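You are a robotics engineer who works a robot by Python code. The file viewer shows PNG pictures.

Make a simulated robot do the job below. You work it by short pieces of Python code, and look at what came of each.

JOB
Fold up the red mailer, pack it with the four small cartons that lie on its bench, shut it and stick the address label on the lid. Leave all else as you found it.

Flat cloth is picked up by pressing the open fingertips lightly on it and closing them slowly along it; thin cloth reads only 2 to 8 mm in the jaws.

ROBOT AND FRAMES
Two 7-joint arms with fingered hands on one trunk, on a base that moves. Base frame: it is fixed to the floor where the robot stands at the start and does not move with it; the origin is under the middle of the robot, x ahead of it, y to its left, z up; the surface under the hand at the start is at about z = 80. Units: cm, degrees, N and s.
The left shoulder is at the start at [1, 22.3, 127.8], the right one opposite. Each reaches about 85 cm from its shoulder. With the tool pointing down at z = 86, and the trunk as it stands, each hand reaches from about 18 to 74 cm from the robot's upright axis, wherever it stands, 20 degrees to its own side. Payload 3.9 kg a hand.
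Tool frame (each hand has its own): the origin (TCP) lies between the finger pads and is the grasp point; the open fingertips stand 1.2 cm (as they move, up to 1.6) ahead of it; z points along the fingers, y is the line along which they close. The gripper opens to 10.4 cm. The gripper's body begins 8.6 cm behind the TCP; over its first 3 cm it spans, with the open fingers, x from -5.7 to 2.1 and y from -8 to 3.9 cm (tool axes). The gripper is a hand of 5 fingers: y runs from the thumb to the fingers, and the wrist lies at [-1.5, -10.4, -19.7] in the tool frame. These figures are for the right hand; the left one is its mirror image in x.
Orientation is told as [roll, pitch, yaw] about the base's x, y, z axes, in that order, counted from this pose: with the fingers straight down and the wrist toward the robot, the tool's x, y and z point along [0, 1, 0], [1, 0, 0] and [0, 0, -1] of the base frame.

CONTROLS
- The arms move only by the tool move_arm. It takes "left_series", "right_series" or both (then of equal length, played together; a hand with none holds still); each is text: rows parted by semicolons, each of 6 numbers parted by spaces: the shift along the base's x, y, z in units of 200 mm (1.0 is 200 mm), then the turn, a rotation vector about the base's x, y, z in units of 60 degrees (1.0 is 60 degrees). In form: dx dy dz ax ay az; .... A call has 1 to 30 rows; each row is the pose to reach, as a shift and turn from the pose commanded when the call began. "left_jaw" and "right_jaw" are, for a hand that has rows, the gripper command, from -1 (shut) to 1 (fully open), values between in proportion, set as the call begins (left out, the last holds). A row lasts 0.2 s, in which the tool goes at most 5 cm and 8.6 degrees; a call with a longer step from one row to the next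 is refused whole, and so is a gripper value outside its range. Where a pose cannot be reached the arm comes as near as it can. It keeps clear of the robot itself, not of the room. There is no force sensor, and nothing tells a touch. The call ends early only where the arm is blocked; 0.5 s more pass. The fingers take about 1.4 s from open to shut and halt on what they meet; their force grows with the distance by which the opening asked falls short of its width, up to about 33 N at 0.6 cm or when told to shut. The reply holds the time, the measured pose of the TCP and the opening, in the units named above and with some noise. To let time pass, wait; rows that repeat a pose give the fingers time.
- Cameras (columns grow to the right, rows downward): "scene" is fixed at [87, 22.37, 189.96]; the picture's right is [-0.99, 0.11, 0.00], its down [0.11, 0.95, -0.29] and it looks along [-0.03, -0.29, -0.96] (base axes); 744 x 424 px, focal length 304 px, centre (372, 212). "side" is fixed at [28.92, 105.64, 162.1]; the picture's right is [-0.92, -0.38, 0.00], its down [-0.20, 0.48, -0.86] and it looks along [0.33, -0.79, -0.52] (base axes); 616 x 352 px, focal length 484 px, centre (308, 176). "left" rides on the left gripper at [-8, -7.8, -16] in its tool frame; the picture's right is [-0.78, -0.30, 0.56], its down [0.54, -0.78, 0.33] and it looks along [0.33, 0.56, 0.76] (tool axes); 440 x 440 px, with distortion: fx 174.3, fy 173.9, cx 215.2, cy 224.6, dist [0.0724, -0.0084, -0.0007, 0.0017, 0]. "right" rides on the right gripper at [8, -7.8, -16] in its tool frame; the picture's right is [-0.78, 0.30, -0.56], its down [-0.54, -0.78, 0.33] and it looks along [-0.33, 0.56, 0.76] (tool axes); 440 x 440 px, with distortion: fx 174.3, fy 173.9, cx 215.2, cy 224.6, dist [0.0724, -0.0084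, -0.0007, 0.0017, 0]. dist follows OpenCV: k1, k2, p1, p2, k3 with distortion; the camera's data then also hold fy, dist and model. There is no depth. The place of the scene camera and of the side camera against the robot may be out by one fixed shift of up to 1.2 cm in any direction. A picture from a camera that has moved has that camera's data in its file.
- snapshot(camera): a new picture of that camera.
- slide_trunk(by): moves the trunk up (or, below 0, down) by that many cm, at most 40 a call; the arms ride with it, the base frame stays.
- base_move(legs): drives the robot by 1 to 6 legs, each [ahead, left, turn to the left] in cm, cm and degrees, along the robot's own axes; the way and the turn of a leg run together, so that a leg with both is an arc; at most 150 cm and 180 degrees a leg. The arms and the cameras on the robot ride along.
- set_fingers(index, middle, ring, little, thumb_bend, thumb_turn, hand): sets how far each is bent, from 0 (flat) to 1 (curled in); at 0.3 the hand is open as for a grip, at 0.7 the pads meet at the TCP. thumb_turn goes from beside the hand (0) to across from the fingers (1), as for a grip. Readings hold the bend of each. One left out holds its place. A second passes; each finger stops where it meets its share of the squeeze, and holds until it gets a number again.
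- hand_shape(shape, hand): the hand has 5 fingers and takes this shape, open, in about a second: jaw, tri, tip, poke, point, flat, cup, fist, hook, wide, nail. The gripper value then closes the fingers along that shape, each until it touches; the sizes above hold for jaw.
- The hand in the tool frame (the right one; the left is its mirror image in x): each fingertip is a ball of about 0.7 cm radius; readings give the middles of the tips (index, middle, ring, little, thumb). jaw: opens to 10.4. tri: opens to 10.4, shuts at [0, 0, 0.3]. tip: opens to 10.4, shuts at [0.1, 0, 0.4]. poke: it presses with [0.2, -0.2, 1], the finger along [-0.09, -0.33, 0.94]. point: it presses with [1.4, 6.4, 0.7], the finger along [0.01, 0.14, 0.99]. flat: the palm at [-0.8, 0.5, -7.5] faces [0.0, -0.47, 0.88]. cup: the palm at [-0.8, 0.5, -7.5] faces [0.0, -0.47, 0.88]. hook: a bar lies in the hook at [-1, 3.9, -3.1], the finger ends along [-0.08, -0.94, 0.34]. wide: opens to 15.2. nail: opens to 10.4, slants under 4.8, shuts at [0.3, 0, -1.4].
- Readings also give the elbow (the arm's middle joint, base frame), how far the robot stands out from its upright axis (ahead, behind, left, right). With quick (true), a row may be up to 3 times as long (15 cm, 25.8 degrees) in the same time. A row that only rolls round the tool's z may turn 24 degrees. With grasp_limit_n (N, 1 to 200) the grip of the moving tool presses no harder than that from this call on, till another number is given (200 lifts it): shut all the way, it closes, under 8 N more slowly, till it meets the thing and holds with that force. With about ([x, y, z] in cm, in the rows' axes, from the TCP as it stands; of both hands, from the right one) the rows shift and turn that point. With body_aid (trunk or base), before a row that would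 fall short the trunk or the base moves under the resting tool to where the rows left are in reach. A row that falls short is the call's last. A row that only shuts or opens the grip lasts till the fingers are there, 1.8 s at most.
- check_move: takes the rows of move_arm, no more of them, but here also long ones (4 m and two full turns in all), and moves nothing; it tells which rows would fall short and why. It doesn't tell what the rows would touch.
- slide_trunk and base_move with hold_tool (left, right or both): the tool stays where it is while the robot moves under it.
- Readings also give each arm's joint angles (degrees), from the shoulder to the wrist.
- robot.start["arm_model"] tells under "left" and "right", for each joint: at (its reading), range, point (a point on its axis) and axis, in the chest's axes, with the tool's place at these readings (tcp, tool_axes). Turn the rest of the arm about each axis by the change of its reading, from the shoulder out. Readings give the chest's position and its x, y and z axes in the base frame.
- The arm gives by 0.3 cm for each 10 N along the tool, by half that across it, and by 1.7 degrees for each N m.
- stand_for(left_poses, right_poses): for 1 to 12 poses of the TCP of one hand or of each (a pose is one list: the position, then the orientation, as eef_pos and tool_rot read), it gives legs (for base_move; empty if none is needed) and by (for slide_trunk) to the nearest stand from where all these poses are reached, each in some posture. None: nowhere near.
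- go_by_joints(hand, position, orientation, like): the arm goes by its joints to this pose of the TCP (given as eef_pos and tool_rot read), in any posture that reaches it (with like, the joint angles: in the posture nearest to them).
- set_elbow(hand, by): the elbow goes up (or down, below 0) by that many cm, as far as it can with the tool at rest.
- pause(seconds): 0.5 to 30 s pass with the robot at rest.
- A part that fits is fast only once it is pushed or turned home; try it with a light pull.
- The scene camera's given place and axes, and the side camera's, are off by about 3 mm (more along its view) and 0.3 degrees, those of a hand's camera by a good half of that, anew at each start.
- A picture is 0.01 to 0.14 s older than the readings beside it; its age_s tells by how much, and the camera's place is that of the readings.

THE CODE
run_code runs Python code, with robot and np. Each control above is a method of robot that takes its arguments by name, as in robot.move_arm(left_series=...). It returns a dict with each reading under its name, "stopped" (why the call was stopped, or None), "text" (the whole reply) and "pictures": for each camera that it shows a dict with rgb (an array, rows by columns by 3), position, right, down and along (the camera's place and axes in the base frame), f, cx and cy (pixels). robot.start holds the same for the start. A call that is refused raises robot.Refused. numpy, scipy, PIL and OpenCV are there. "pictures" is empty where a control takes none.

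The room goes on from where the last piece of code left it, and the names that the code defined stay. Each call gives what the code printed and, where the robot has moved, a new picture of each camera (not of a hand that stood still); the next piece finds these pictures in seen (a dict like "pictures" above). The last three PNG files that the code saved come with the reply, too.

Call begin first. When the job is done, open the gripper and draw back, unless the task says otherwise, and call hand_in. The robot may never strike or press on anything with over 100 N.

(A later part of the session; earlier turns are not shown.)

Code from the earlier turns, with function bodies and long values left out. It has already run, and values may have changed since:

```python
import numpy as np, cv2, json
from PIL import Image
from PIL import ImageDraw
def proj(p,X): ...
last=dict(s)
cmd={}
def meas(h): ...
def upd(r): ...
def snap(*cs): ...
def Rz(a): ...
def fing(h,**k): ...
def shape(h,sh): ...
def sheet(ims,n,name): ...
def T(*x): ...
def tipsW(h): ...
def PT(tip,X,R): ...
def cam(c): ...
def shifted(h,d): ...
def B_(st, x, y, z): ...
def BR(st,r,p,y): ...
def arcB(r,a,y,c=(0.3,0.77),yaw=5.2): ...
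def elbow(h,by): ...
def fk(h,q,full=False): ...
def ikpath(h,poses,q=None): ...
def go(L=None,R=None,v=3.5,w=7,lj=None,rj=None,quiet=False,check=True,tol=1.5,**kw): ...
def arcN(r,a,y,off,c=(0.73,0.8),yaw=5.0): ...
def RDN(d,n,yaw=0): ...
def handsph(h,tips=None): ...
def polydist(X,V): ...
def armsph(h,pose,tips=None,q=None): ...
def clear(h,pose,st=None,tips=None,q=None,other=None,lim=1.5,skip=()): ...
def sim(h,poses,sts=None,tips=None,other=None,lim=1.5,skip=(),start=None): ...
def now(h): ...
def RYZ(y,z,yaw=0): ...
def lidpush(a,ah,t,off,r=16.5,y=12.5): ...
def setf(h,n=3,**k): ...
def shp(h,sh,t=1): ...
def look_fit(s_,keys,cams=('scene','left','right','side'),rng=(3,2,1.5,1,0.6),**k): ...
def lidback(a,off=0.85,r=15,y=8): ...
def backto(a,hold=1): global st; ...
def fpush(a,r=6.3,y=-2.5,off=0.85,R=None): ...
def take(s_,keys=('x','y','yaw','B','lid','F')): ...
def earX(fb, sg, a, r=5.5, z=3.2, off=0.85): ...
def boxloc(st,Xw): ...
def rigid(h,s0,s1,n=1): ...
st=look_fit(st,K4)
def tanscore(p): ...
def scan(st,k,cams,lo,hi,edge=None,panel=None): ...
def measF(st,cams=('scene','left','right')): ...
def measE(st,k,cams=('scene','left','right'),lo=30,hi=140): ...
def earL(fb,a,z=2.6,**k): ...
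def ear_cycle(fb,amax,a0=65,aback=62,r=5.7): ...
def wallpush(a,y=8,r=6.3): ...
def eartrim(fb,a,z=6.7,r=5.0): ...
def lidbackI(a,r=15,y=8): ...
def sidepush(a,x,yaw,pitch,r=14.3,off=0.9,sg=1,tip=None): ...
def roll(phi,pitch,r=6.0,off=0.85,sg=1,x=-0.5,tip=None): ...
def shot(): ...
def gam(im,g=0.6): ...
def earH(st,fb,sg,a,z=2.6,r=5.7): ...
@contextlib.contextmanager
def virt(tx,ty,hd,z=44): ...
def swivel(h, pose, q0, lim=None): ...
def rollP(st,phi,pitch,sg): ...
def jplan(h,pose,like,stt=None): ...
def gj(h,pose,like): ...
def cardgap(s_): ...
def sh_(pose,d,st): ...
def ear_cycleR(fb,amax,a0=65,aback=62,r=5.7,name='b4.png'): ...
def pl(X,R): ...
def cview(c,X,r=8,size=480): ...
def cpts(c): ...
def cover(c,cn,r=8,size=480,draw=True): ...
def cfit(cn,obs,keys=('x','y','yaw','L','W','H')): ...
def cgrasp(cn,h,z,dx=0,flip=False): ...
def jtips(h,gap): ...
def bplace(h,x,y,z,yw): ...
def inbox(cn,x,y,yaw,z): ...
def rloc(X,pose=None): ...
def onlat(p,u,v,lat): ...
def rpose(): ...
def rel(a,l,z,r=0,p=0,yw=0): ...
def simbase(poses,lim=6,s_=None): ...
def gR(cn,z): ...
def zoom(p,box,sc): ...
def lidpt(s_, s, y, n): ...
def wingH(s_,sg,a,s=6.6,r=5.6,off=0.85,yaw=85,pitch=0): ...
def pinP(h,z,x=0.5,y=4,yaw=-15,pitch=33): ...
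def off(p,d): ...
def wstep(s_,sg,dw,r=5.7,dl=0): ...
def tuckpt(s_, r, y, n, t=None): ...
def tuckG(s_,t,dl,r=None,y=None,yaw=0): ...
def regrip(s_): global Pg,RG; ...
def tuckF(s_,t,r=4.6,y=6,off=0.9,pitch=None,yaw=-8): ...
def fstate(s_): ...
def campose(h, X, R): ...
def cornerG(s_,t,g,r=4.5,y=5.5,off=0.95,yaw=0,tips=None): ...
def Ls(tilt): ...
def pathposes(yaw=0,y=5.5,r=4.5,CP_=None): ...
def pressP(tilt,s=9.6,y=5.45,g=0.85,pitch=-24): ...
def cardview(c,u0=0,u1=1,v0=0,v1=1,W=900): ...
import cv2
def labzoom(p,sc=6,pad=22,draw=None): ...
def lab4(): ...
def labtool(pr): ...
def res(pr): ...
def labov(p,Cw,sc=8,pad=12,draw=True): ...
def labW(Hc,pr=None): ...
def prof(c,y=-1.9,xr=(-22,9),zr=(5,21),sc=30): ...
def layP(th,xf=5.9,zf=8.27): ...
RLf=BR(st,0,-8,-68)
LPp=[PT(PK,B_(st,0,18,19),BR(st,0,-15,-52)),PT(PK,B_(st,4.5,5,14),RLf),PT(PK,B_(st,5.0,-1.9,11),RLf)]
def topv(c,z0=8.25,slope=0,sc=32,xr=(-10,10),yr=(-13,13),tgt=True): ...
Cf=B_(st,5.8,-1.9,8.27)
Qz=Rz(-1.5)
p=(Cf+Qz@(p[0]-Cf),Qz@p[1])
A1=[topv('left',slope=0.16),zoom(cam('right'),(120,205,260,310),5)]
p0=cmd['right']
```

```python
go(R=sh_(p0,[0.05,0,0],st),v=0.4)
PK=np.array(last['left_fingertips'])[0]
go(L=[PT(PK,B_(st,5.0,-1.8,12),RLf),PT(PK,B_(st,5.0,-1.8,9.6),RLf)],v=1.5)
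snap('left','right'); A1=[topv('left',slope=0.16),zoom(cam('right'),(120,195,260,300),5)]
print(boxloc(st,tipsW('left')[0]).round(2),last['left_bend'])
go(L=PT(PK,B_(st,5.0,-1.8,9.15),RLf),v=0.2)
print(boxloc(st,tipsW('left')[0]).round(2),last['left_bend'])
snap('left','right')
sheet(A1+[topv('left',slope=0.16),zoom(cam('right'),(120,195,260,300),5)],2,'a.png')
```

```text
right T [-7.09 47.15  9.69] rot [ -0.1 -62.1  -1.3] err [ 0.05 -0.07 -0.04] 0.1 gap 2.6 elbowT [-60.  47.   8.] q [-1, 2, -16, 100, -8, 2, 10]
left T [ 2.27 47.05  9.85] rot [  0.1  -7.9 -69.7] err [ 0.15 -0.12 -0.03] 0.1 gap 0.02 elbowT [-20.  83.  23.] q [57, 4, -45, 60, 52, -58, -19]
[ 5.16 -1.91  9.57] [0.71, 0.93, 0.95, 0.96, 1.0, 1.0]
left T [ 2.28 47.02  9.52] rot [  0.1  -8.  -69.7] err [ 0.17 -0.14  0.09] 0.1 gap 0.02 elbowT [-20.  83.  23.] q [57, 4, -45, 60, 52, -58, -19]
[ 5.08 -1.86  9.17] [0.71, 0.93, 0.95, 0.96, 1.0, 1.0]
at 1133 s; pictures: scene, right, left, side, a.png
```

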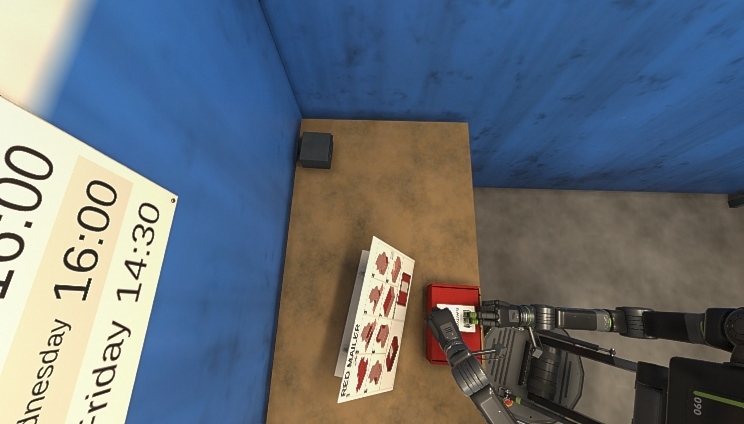

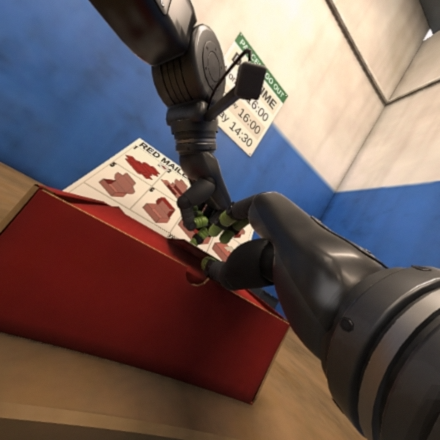

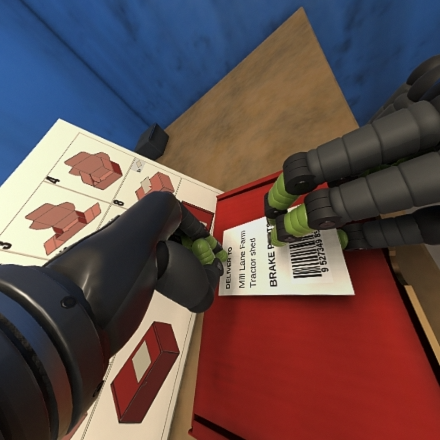

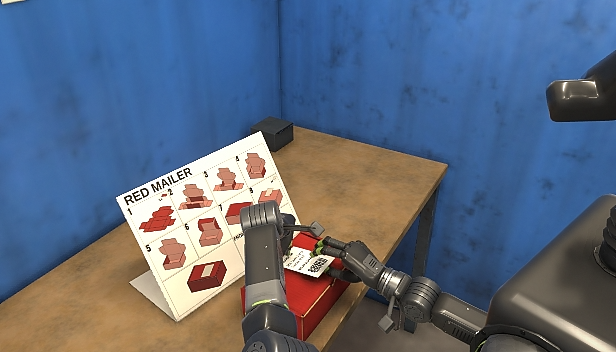

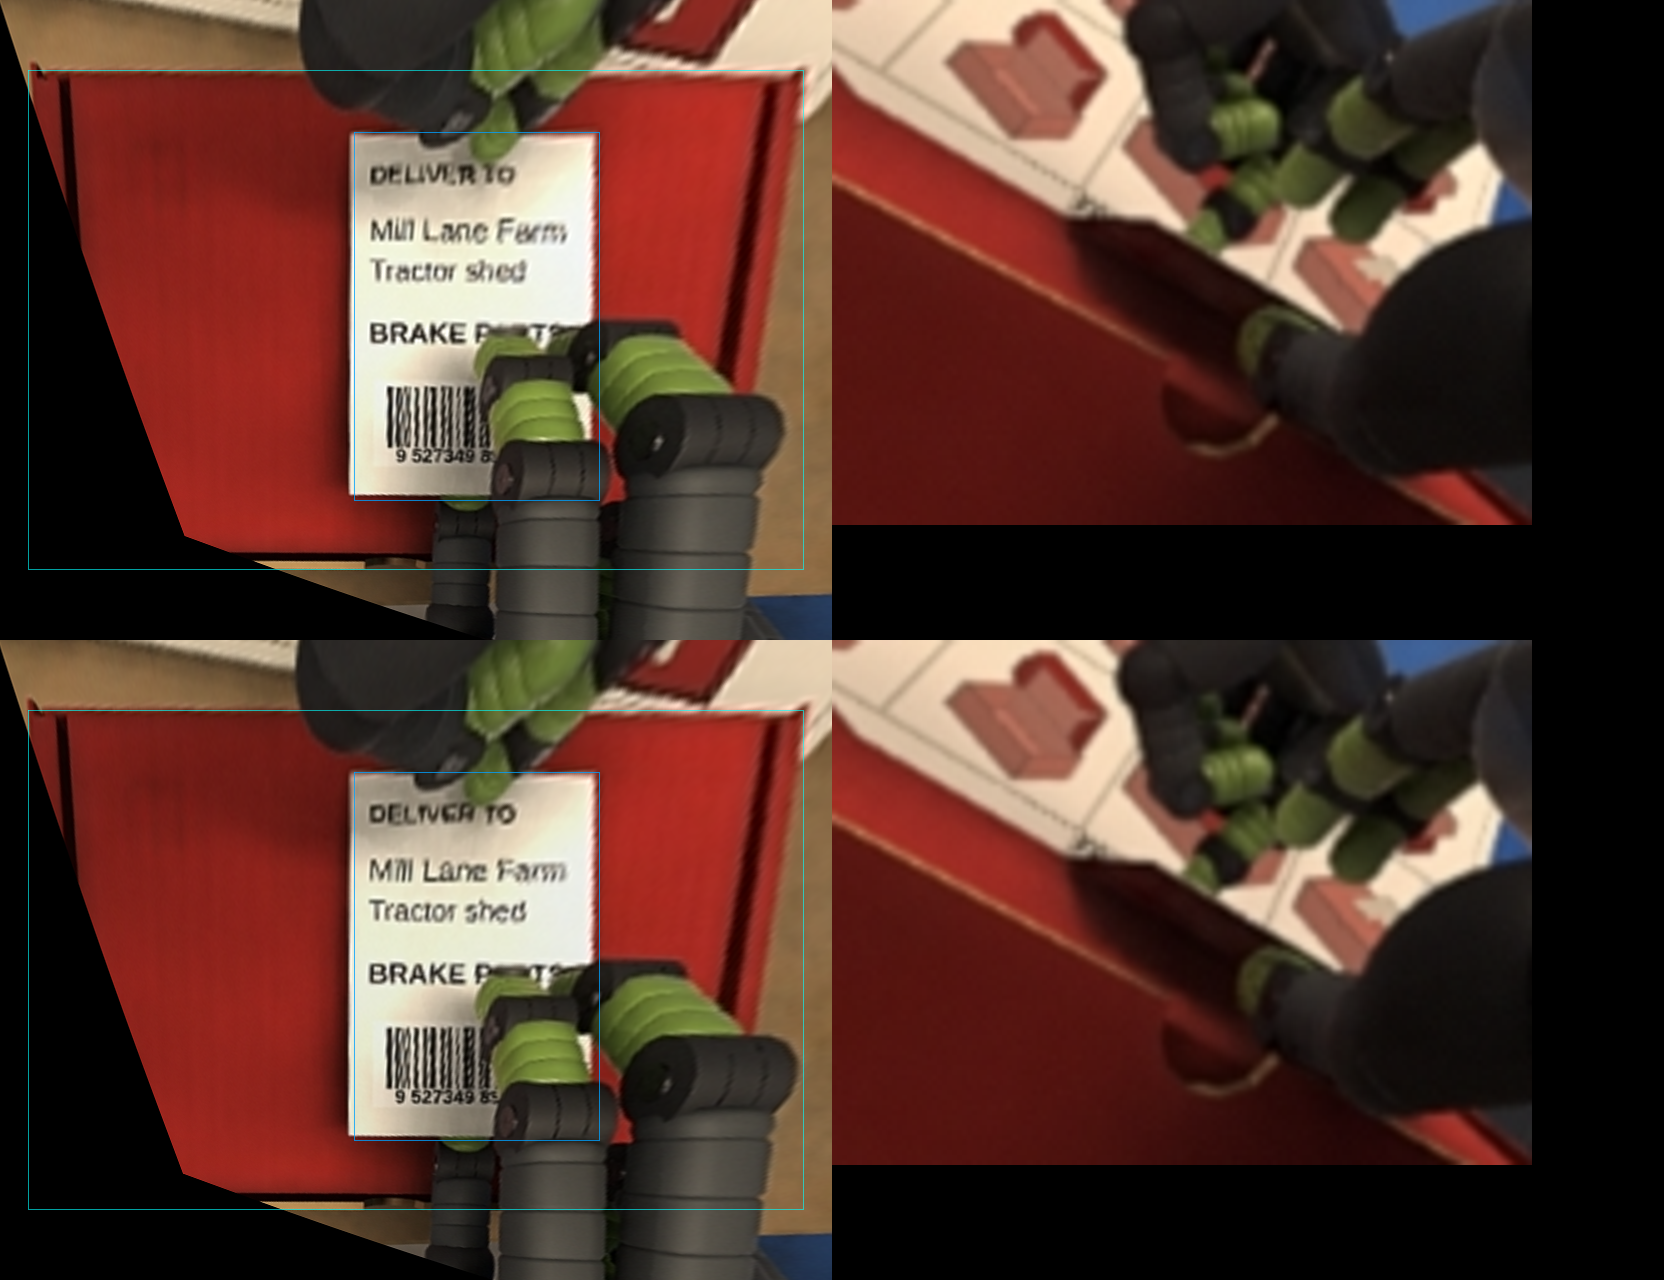

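```python
for z in (9.02,8.9):
    go(L=PT(PK,B_(st,4.95,-1.8,z),RLf),v=0.2,quiet=True)
    print(z,boxloc(st,tipsW('left')[0]).round(2),last['left_bend'],(meas('left')[0]-cmd['left'][0]).round(2))
snap('left','right'); A1=[topv('left',slope=0.16),zoom(cam('right'),(120,195,260,300),5)]
go(R=sh_(p0,[-0.6,0,0],st),v=0.3)
snap('left','right')
sheet(A1+[topv('left',slope=0.16),zoom(cam('right'),(120,195,260,300),5)],2,'a.png')
```

```text
9.02 [ 5.08 -2.04  9.3 ] [0.71, 0.93, 0.95, 0.96, 1.0, 1.0] [ 0.2  -0.2   0.23]
8.9 [ 5.02 -1.85  9.15] [0.71, 0.93, 0.95, 0.96, 1.0, 1.0] [ 0.19 -0.18  0.33]
right T [-7.76 47.15  9.75] rot [  0.  -62.2  -1.3] err [ 0.03 -0.09  0.02] 0.2 gap 2.61 elbowT [-60.  47.   8.] q [-2, 3, -16, 101, -8, 2, 10]
at 1135 s; pictures: scene, right, side, a.png
```

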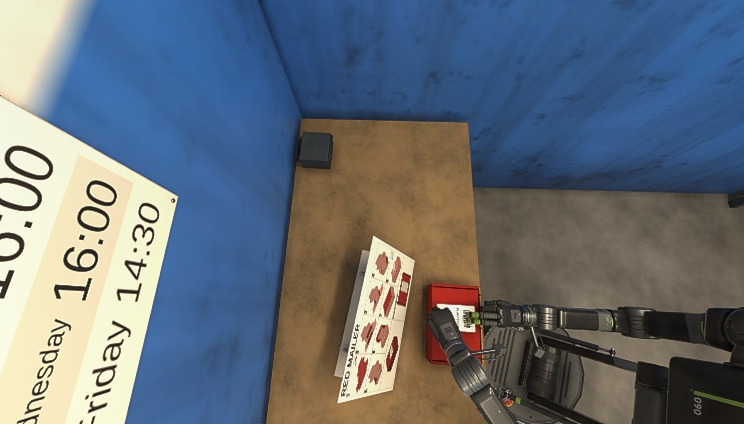

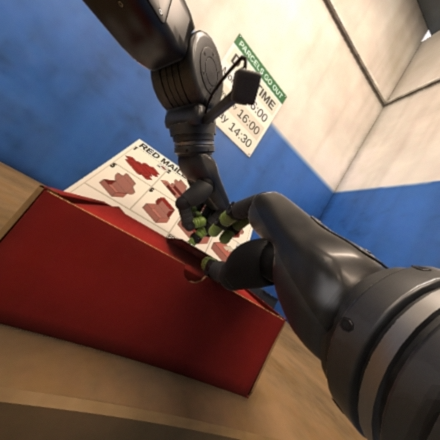

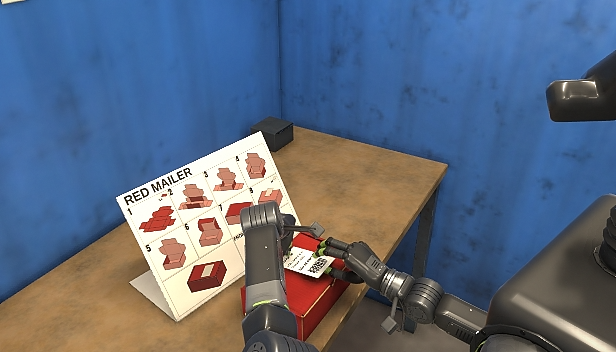

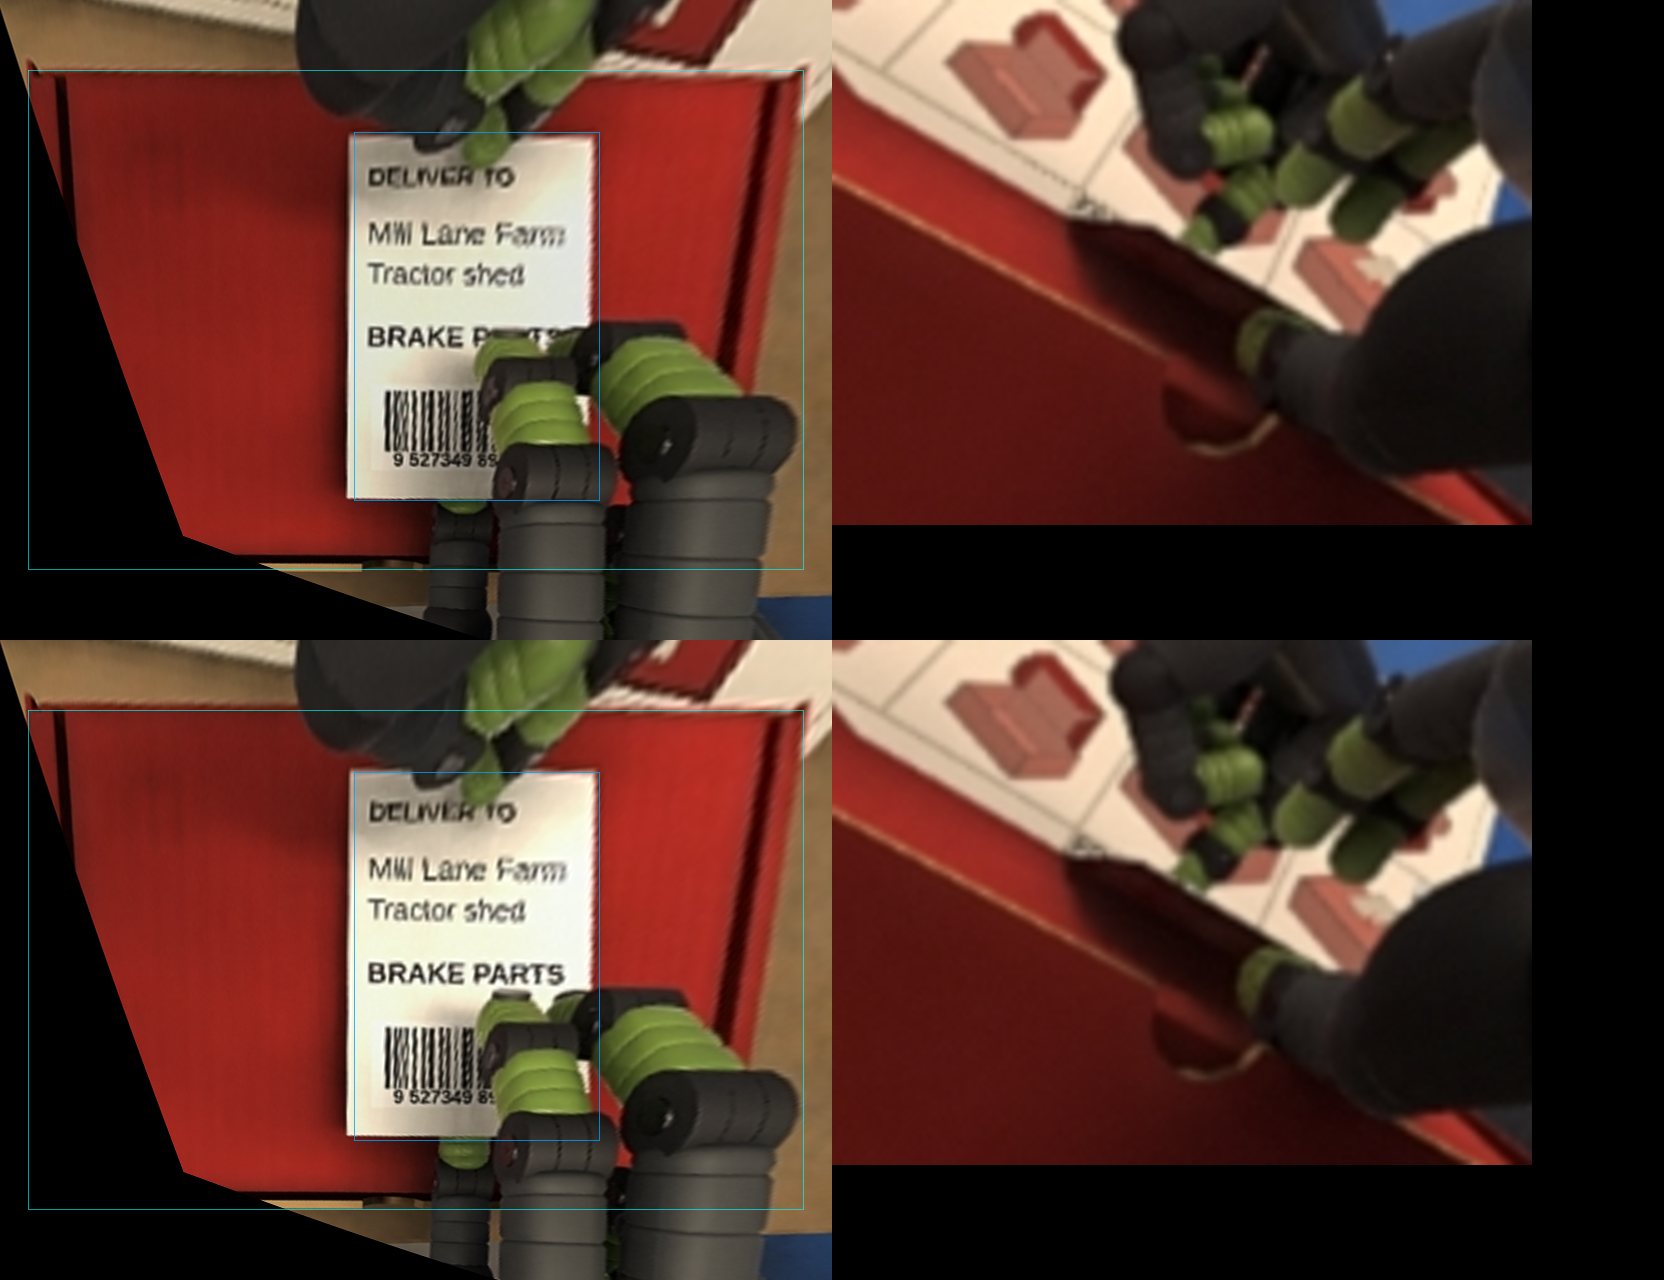

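```python
go(R=[sh_(p0,[-2.6,0,0],st)],v=0.3)
go(R=[sh_(p0,[-4.5,0,0.8],st)],v=0.8)
snap('left','right','side')
print(boxloc(st,tipsW('left')[0]).round(2),(meas('left')[0]-cmd['left'][0]).round(2))
sheet([topv('left',z0=8.35),zoom(cam('right'),(100,195,260,310),5),topv('side',z0=8.35),topv('scene',z0=8.35)],2,'a.png')
```

```text
right T [-9.76 47.14  9.77] rot [  0.  -62.2  -1.3] err [ 0.03 -0.16  0.04] 0.2 gap 2.55 elbowT [-62.  47.   8.] q [-5, 4, -16, 104, -8, 2, 10]
right T [-11.77  47.3   10.58] rot [  0.1 -62.1  -1.3] err [-0.08 -0.06  0.05] 0.2 gap 2.55 elbowT [-64.  47.   8.] q [-8, 5, -16, 108, -8, 1, 10]
[ 5.09 -1.89  9.19] [ 0.19 -0.12  0.24]
at 1138 s; pictures: scene, right, side, a.png
```

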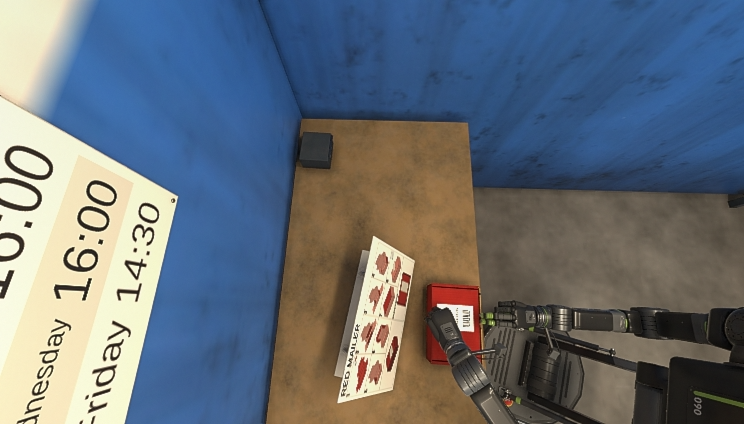

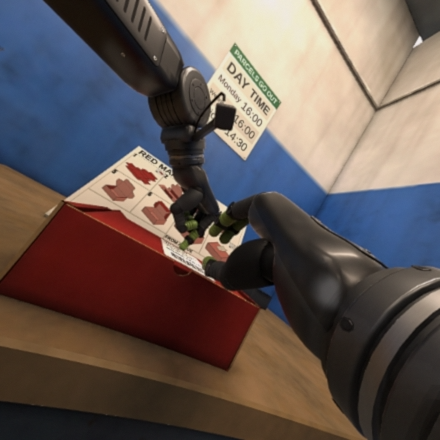

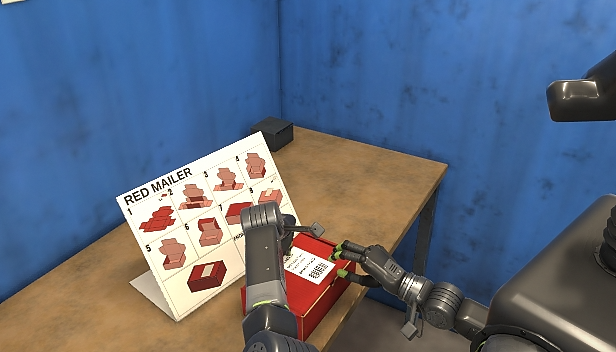

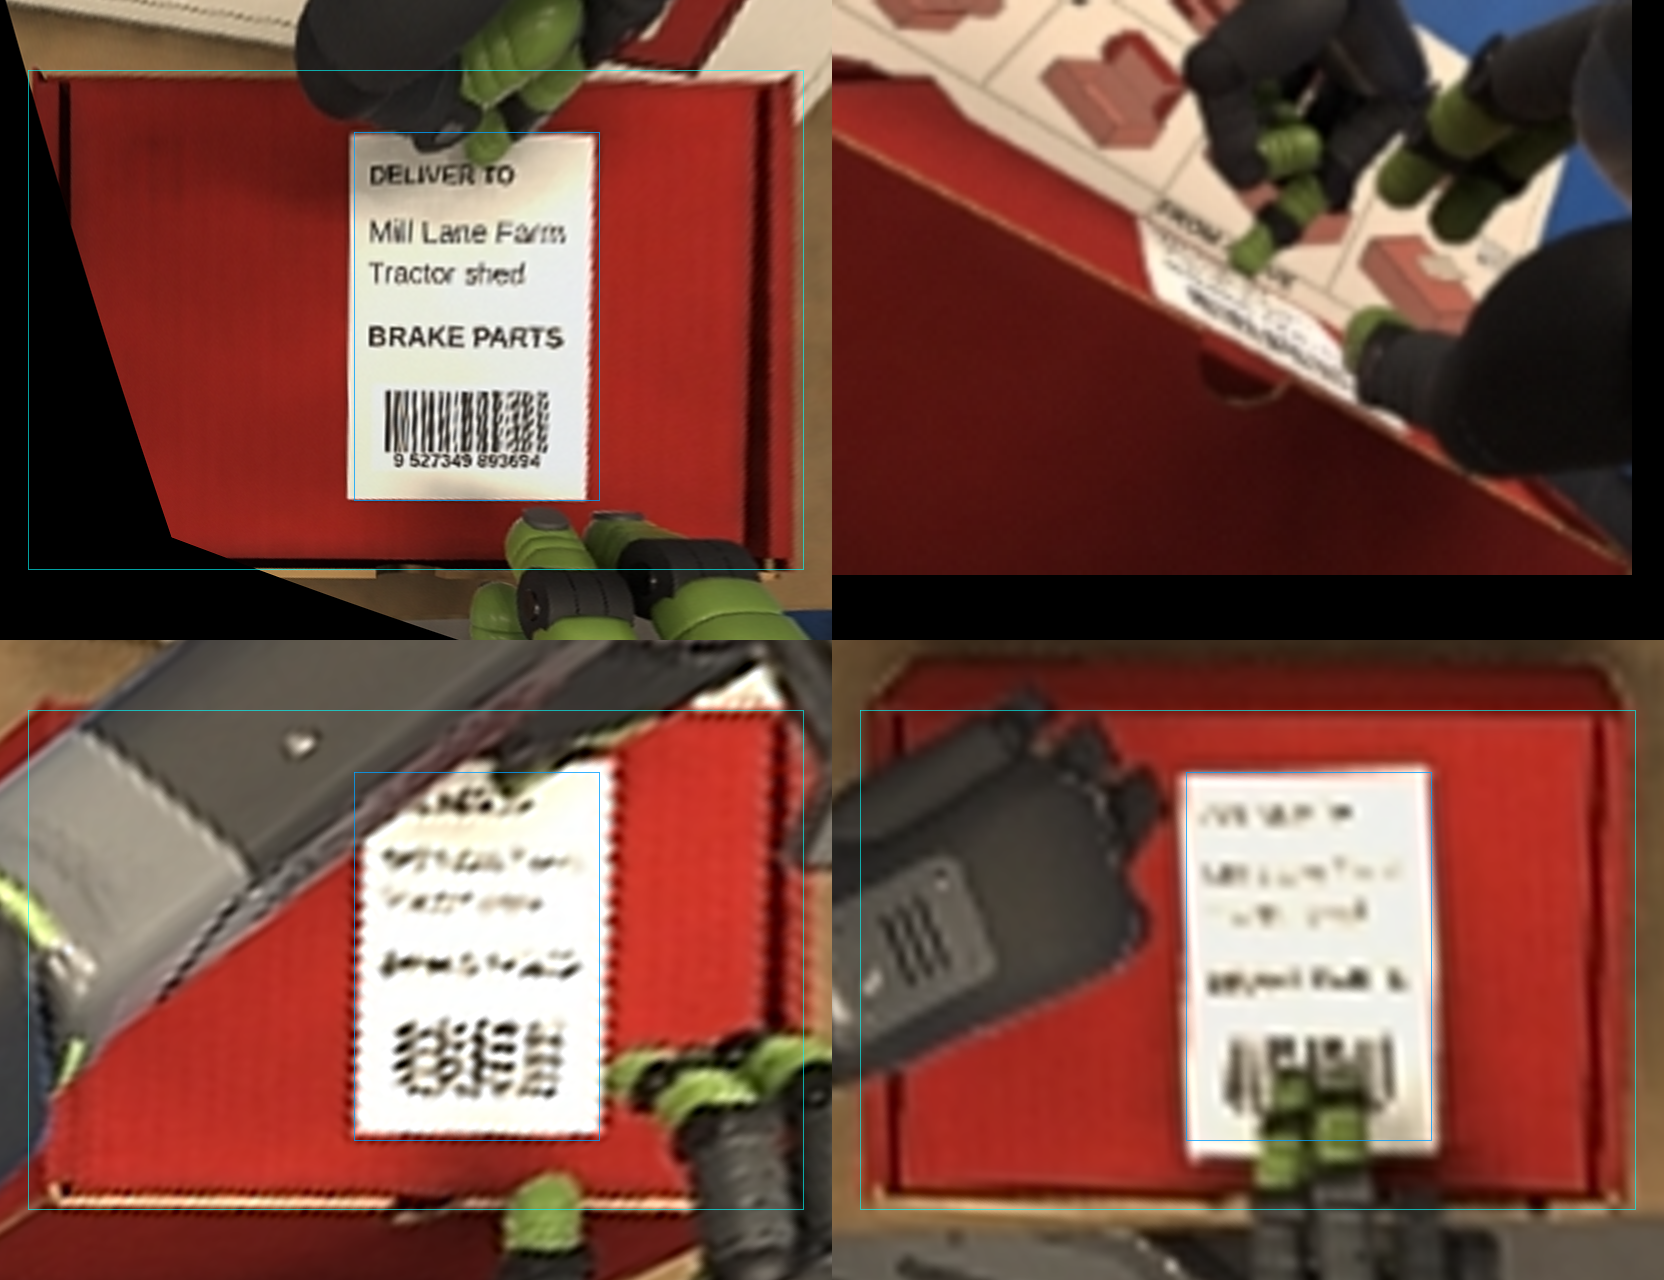

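```python
go(R=[sh_(p0,[-11,-3,4],st)],v=2)
def pressL(x,y,zc,hold=1.0,up=10.6):
    go(L=[PT(PK,B_(st,x,y,up),RLf)],v=1.5,quiet=True)
    go(L=[PT(PK,B_(st,x,y,9.4),RLf)],v=0.6,quiet=True)
    go(L=[PT(PK,B_(st,x,y,zc),RLf)],v=0.2,quiet=True); upd(robot.pause(seconds=hold))
    print((x,y,zc),'tip',boxloc(st,tipsW('left')[0]).round(2),'err',(meas('left')[0]-cmd['left'][0]).round(2),last['left_bend'][0])
    go(L=[PT(PK,B_(st,x,y,up),RLf)],v=0.6,quiet=True)
go(L=PT(PK,B_(st,4.95,-1.8,8.7),RLf),v=0.2); upd(robot.pause(seconds=1))
go(L=PT(PK,B_(st,4.95,-1.8,10.6),RLf),v=0.5,quiet=True)
sim('left',[PT(PK,B_(st,x,y,9),RLf) for x,y in ((0,-1.9),(-4.2,0.6),(-4.2,-4.4),(4.3,-4.4))],None,other=now('right'),lim=3)
pressL(0,-1.8,8.55,1.5)
snap('left','right','side','scene')
sheet([topv('left',z0=8.35),zoom(cam('right'),(100,195,260,310),5),topv('side',z0=8.35),topv('scene',z0=8.35)],2,'a.png')
```

```text
right T [-18.31  44.37  13.61] rot [  0.2 -62.1  -1.3] err [-0.04 -0.19 -0.12] 0.3 gap 2.55 elbowT [-71.  44.  10.] q [-18, 13, -12, 123, -4, -2, 13]
left T [ 2.26 47.05  9.41] rot [  0.1  -8.2 -69.6] err [ 0.19 -0.12  0.43] 0.3 gap 0.02 elbowT [-20.  83.  23.] q [56, 4, -45, 60, 52, -58, -19]
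0 q [51, 7, -47, 74, 46, -61, -9] e0.00 el [-21.  85.  21.] 
1 q [46, 12, -47, 88, 43, -65, -3] e0.00 el [-23.  89.  19.] 
2 q [49, 5, -49, 79, 40, -63, -2] e0.00 el [-23.  84.  20.] 
3 q [58, 1, -46, 56, 51, -56, -18] e0.00 el [-20.  81.  24.] 
(0, -1.8, 8.55) tip [-0.09 -1.9   9.06] err [-0.01 -0.18  0.41] 0.71
at 1149 s; pictures: scene, right, left, side, a.png
```

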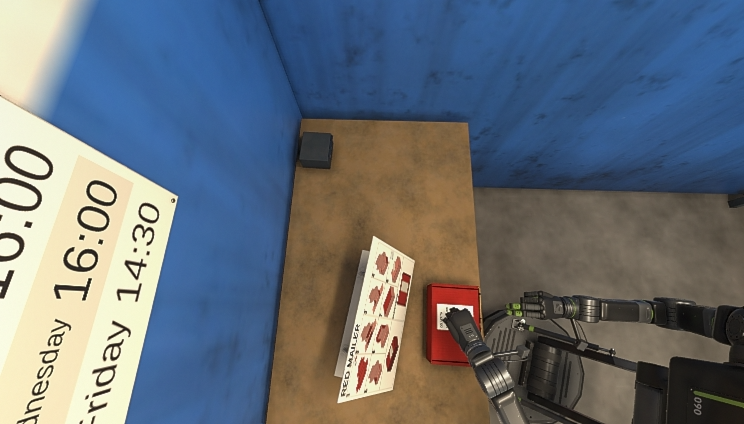

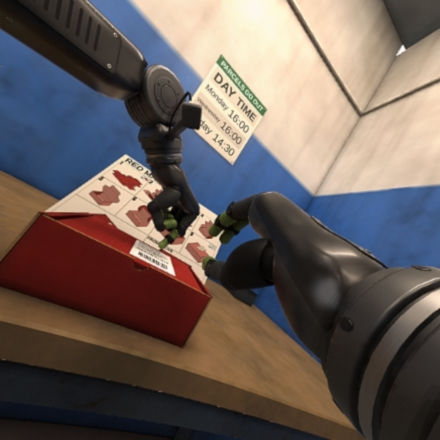

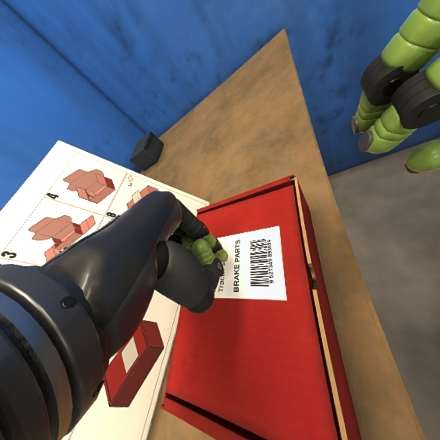

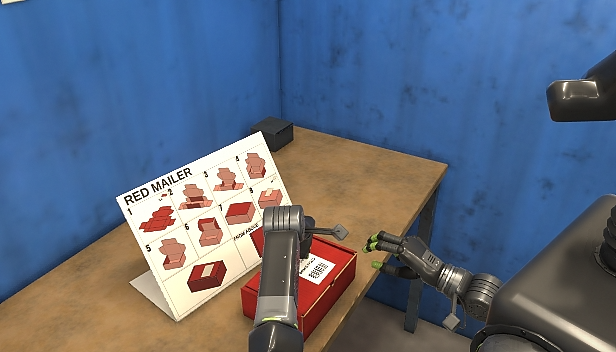

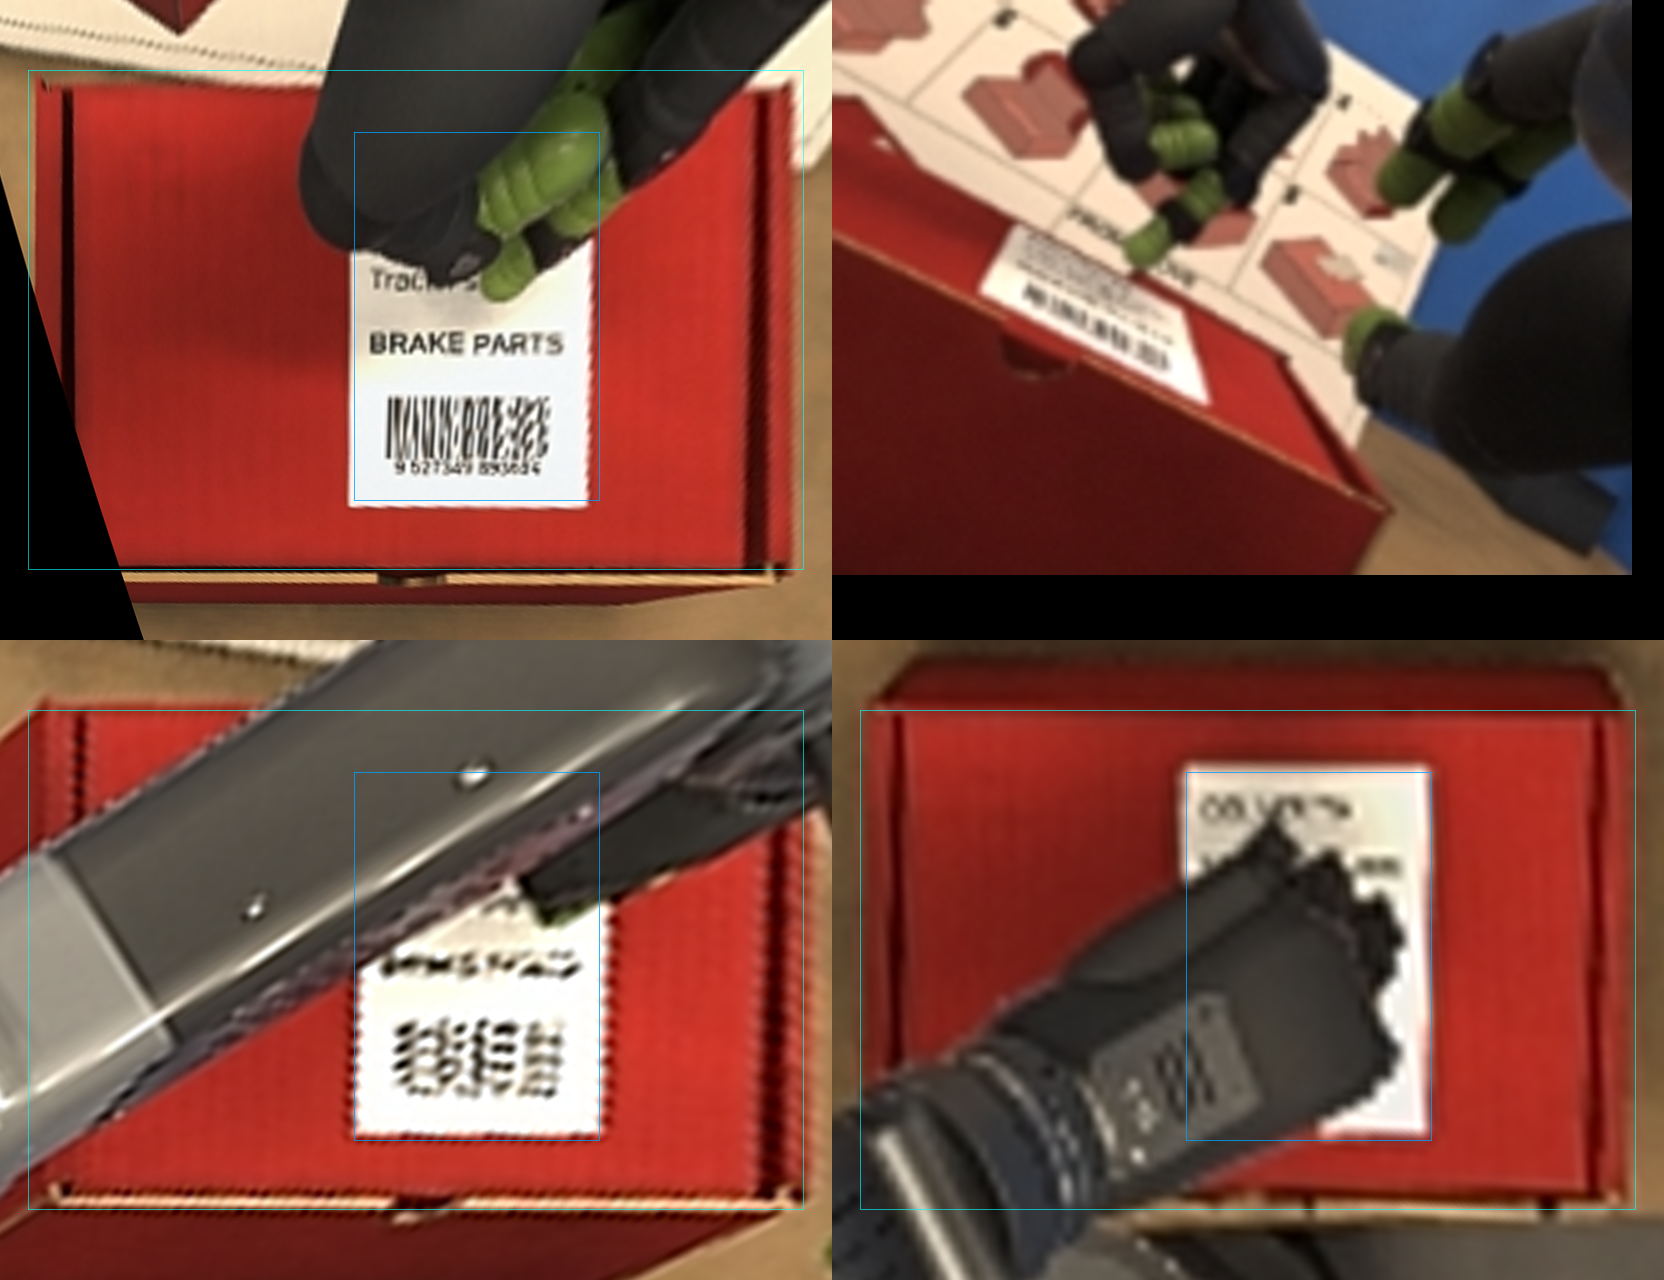

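```python
for x,y in [(4.3,0.7),(4.3,-4.2),(0,-4.2),(-4.2,-4.2),(-4.3,-1.8),(-4.2,0.7),(0,0.7)]:
    pressL(x,y,8.55+0.02*x,1.0)
snap('left','right','side','scene')
sheet([topv('left',z0=8.35),zoom(cam('right'),(100,195,260,310),5),topv('side',z0=8.35),topv('scene',z0=8.35)],2,'a.png')
```

```text
(4.3, 0.7, 8.636000000000001) tip [4.32 0.6  9.21] err [ 0.12 -0.22  0.54] 0.71
(4.3, -4.2, 8.636000000000001) tip [ 4.18 -4.26  9.25] err [ 0.01 -0.18  0.54] 0.71
(0, -4.2, 8.55) tip [ 0.19 -4.4   8.89] err [ 0.22 -0.28  0.4 ] 0.71
(-4.2, -4.2, 8.466000000000001) tip [-4.17 -4.25  8.73] err [ 0.09 -0.14  0.34] 0.71
(-4.3, -1.8, 8.464) tip [-4.23 -1.83  8.57] err [ 0.13 -0.13  0.19] 0.71
(-4.2, 0.7, 8.466000000000001) tip [-4.46  0.71  8.85] err [-0.07 -0.2   0.28] 0.72
(0, 0.7, 8.55) tip [-0.03  0.69  8.92] err [ 0.1  -0.13  0.43] 0.71
at 1186 s; pictures: scene, left, side, a.png
```

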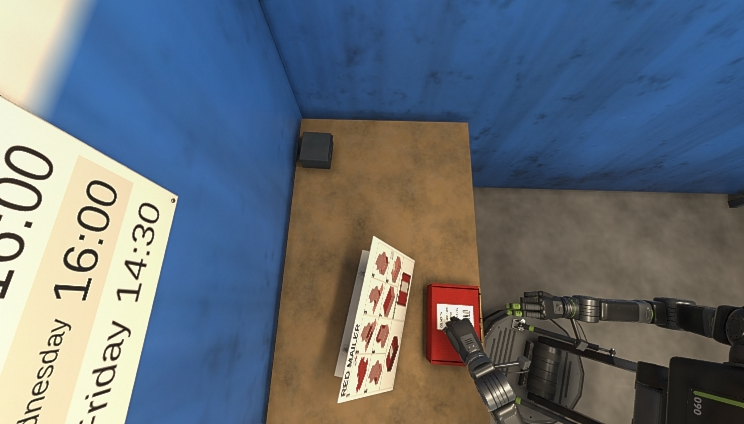

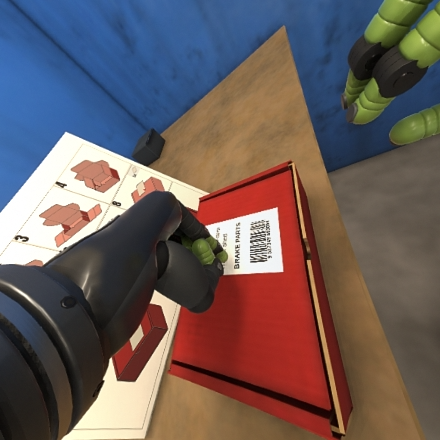

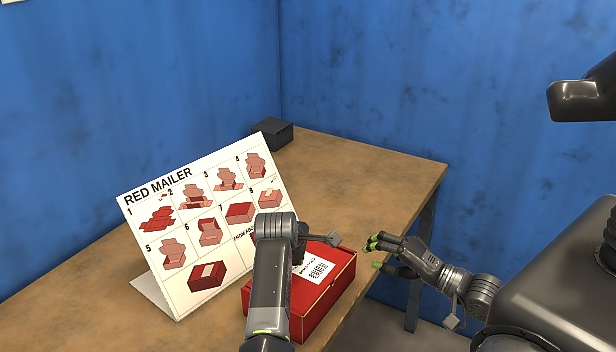

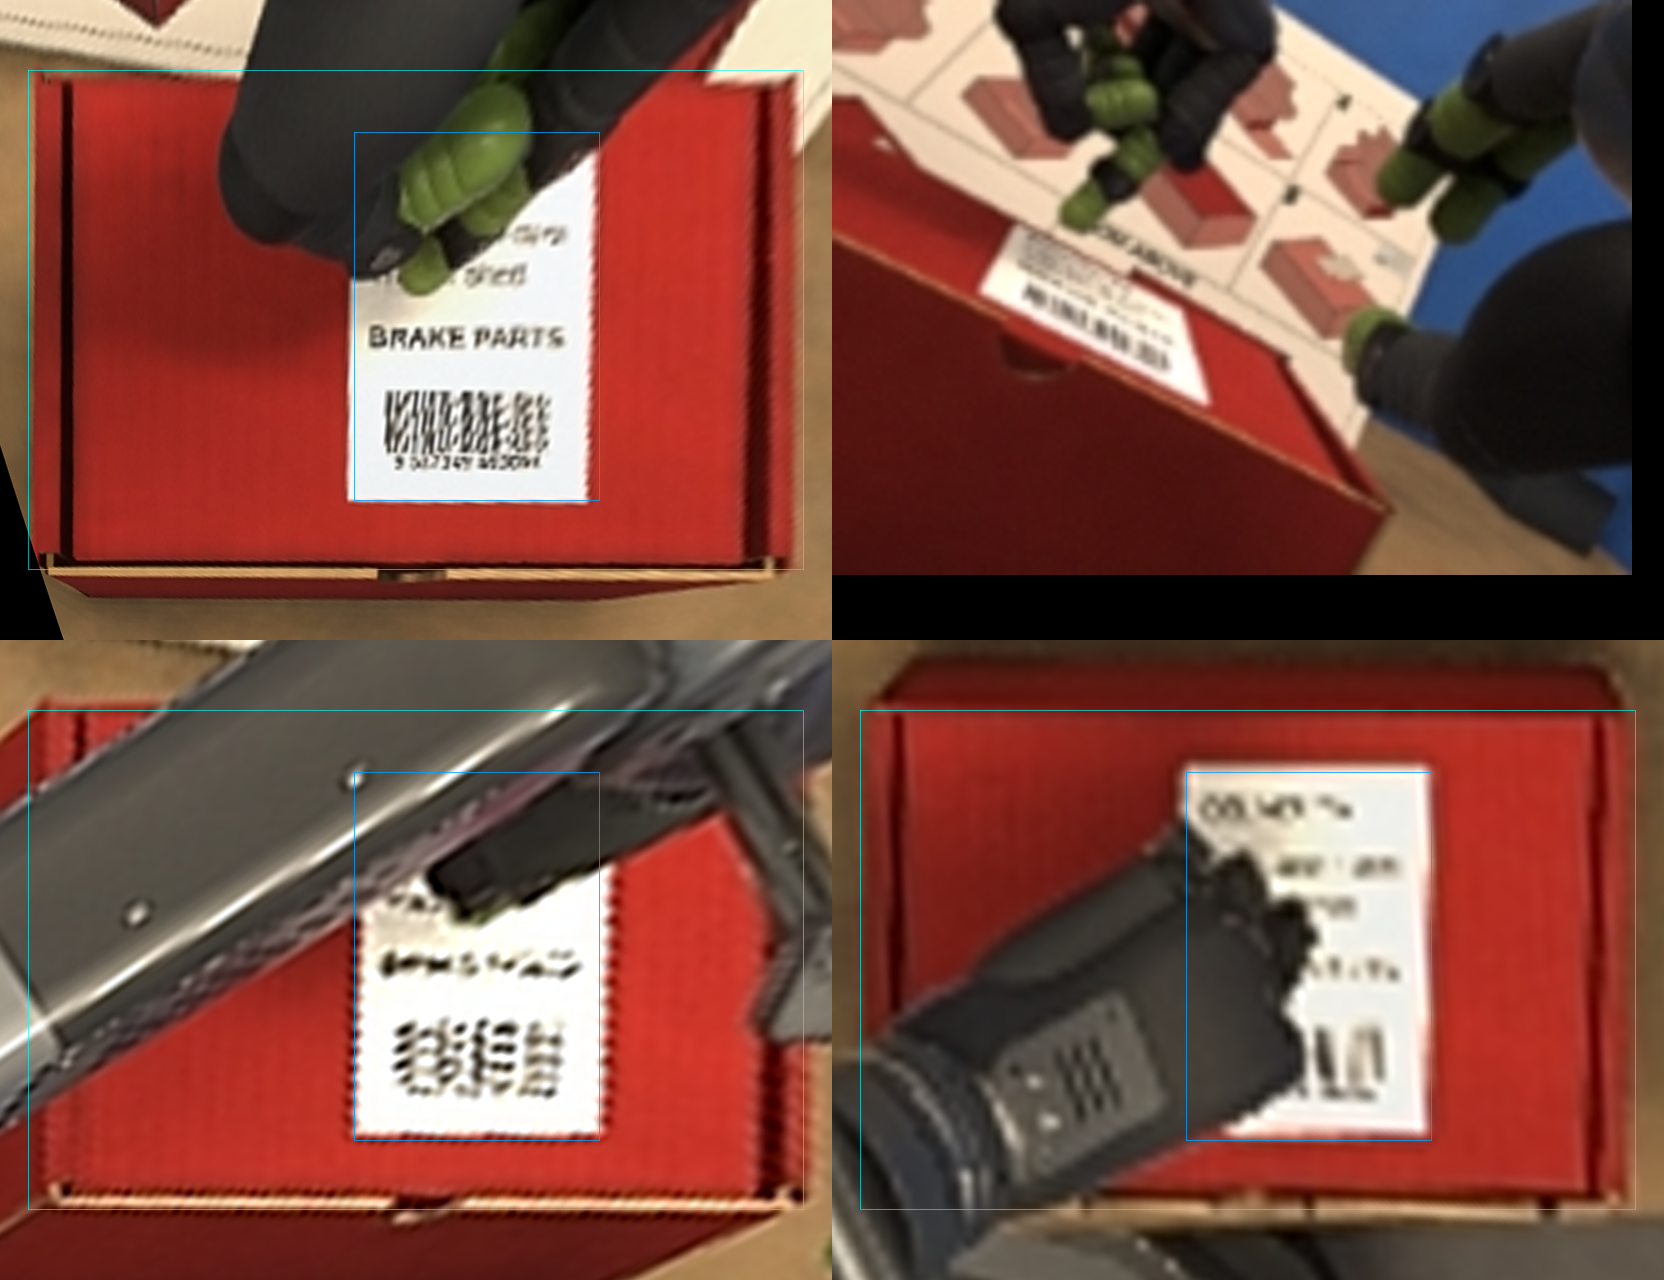

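```python
shape('right','tri'); go(R=[cmd['right']],rj=-1,quiet=True,grasp_limit_n=5); upd(robot.pause(seconds=1.5))
Rb=BR(st,0,-60,0)
RP=[(B_(st,-13,-1.9,6.5),Rb),(B_(st,-9.8,-1.9,5.5),Rb)]
sim('right',RP,st,other=now('left'),lim=3)
go(R=RP,v=1.5)
print([boxloc(st,x).round(2) for x in np.array(tipsW('right'))[[0,1,4]]])
snap('left','right','side')
sheet([topv('left',z0=8.35,xr=(-13,9)),zoom(cam('side'),(235,220,400,352),5)],2,'a.png')
```

```text
0 q [-16, 6, -14, 109, -8, 6, 9] e0.00 el [-69.  48.   9.] F:idxT 2.4 | lid:idxT 2.9 | tuck:idxT 2.9
1 q [-10, 4, -15, 102, -8, 7, 9] e0.00 el [-65.  48.   8.] F:mid2 0.5,midT 0.6,thT 1.0 | lid:idxT 0.8,mid2 1.2,idx2 1.5 | tuck:idxT 0.9,midT 1.2,mid2 1.2
right T [-12.63  47.11   5.54] rot [ -0.2 -60.1  -1.5] err [ 0.12 -0.2   0.04] 0.1 gap 2.18 elbowT [-65.  48.   8.] q [-10, 4, -15, 102, -8, 7, 9]
[array([-6.57, -1.4 ,  9.83]), array([-9.11, -3.02,  5.71]), array([-9.57, -2.01,  5.31])]
at 1196 s; pictures: scene, right, side, a.png
```

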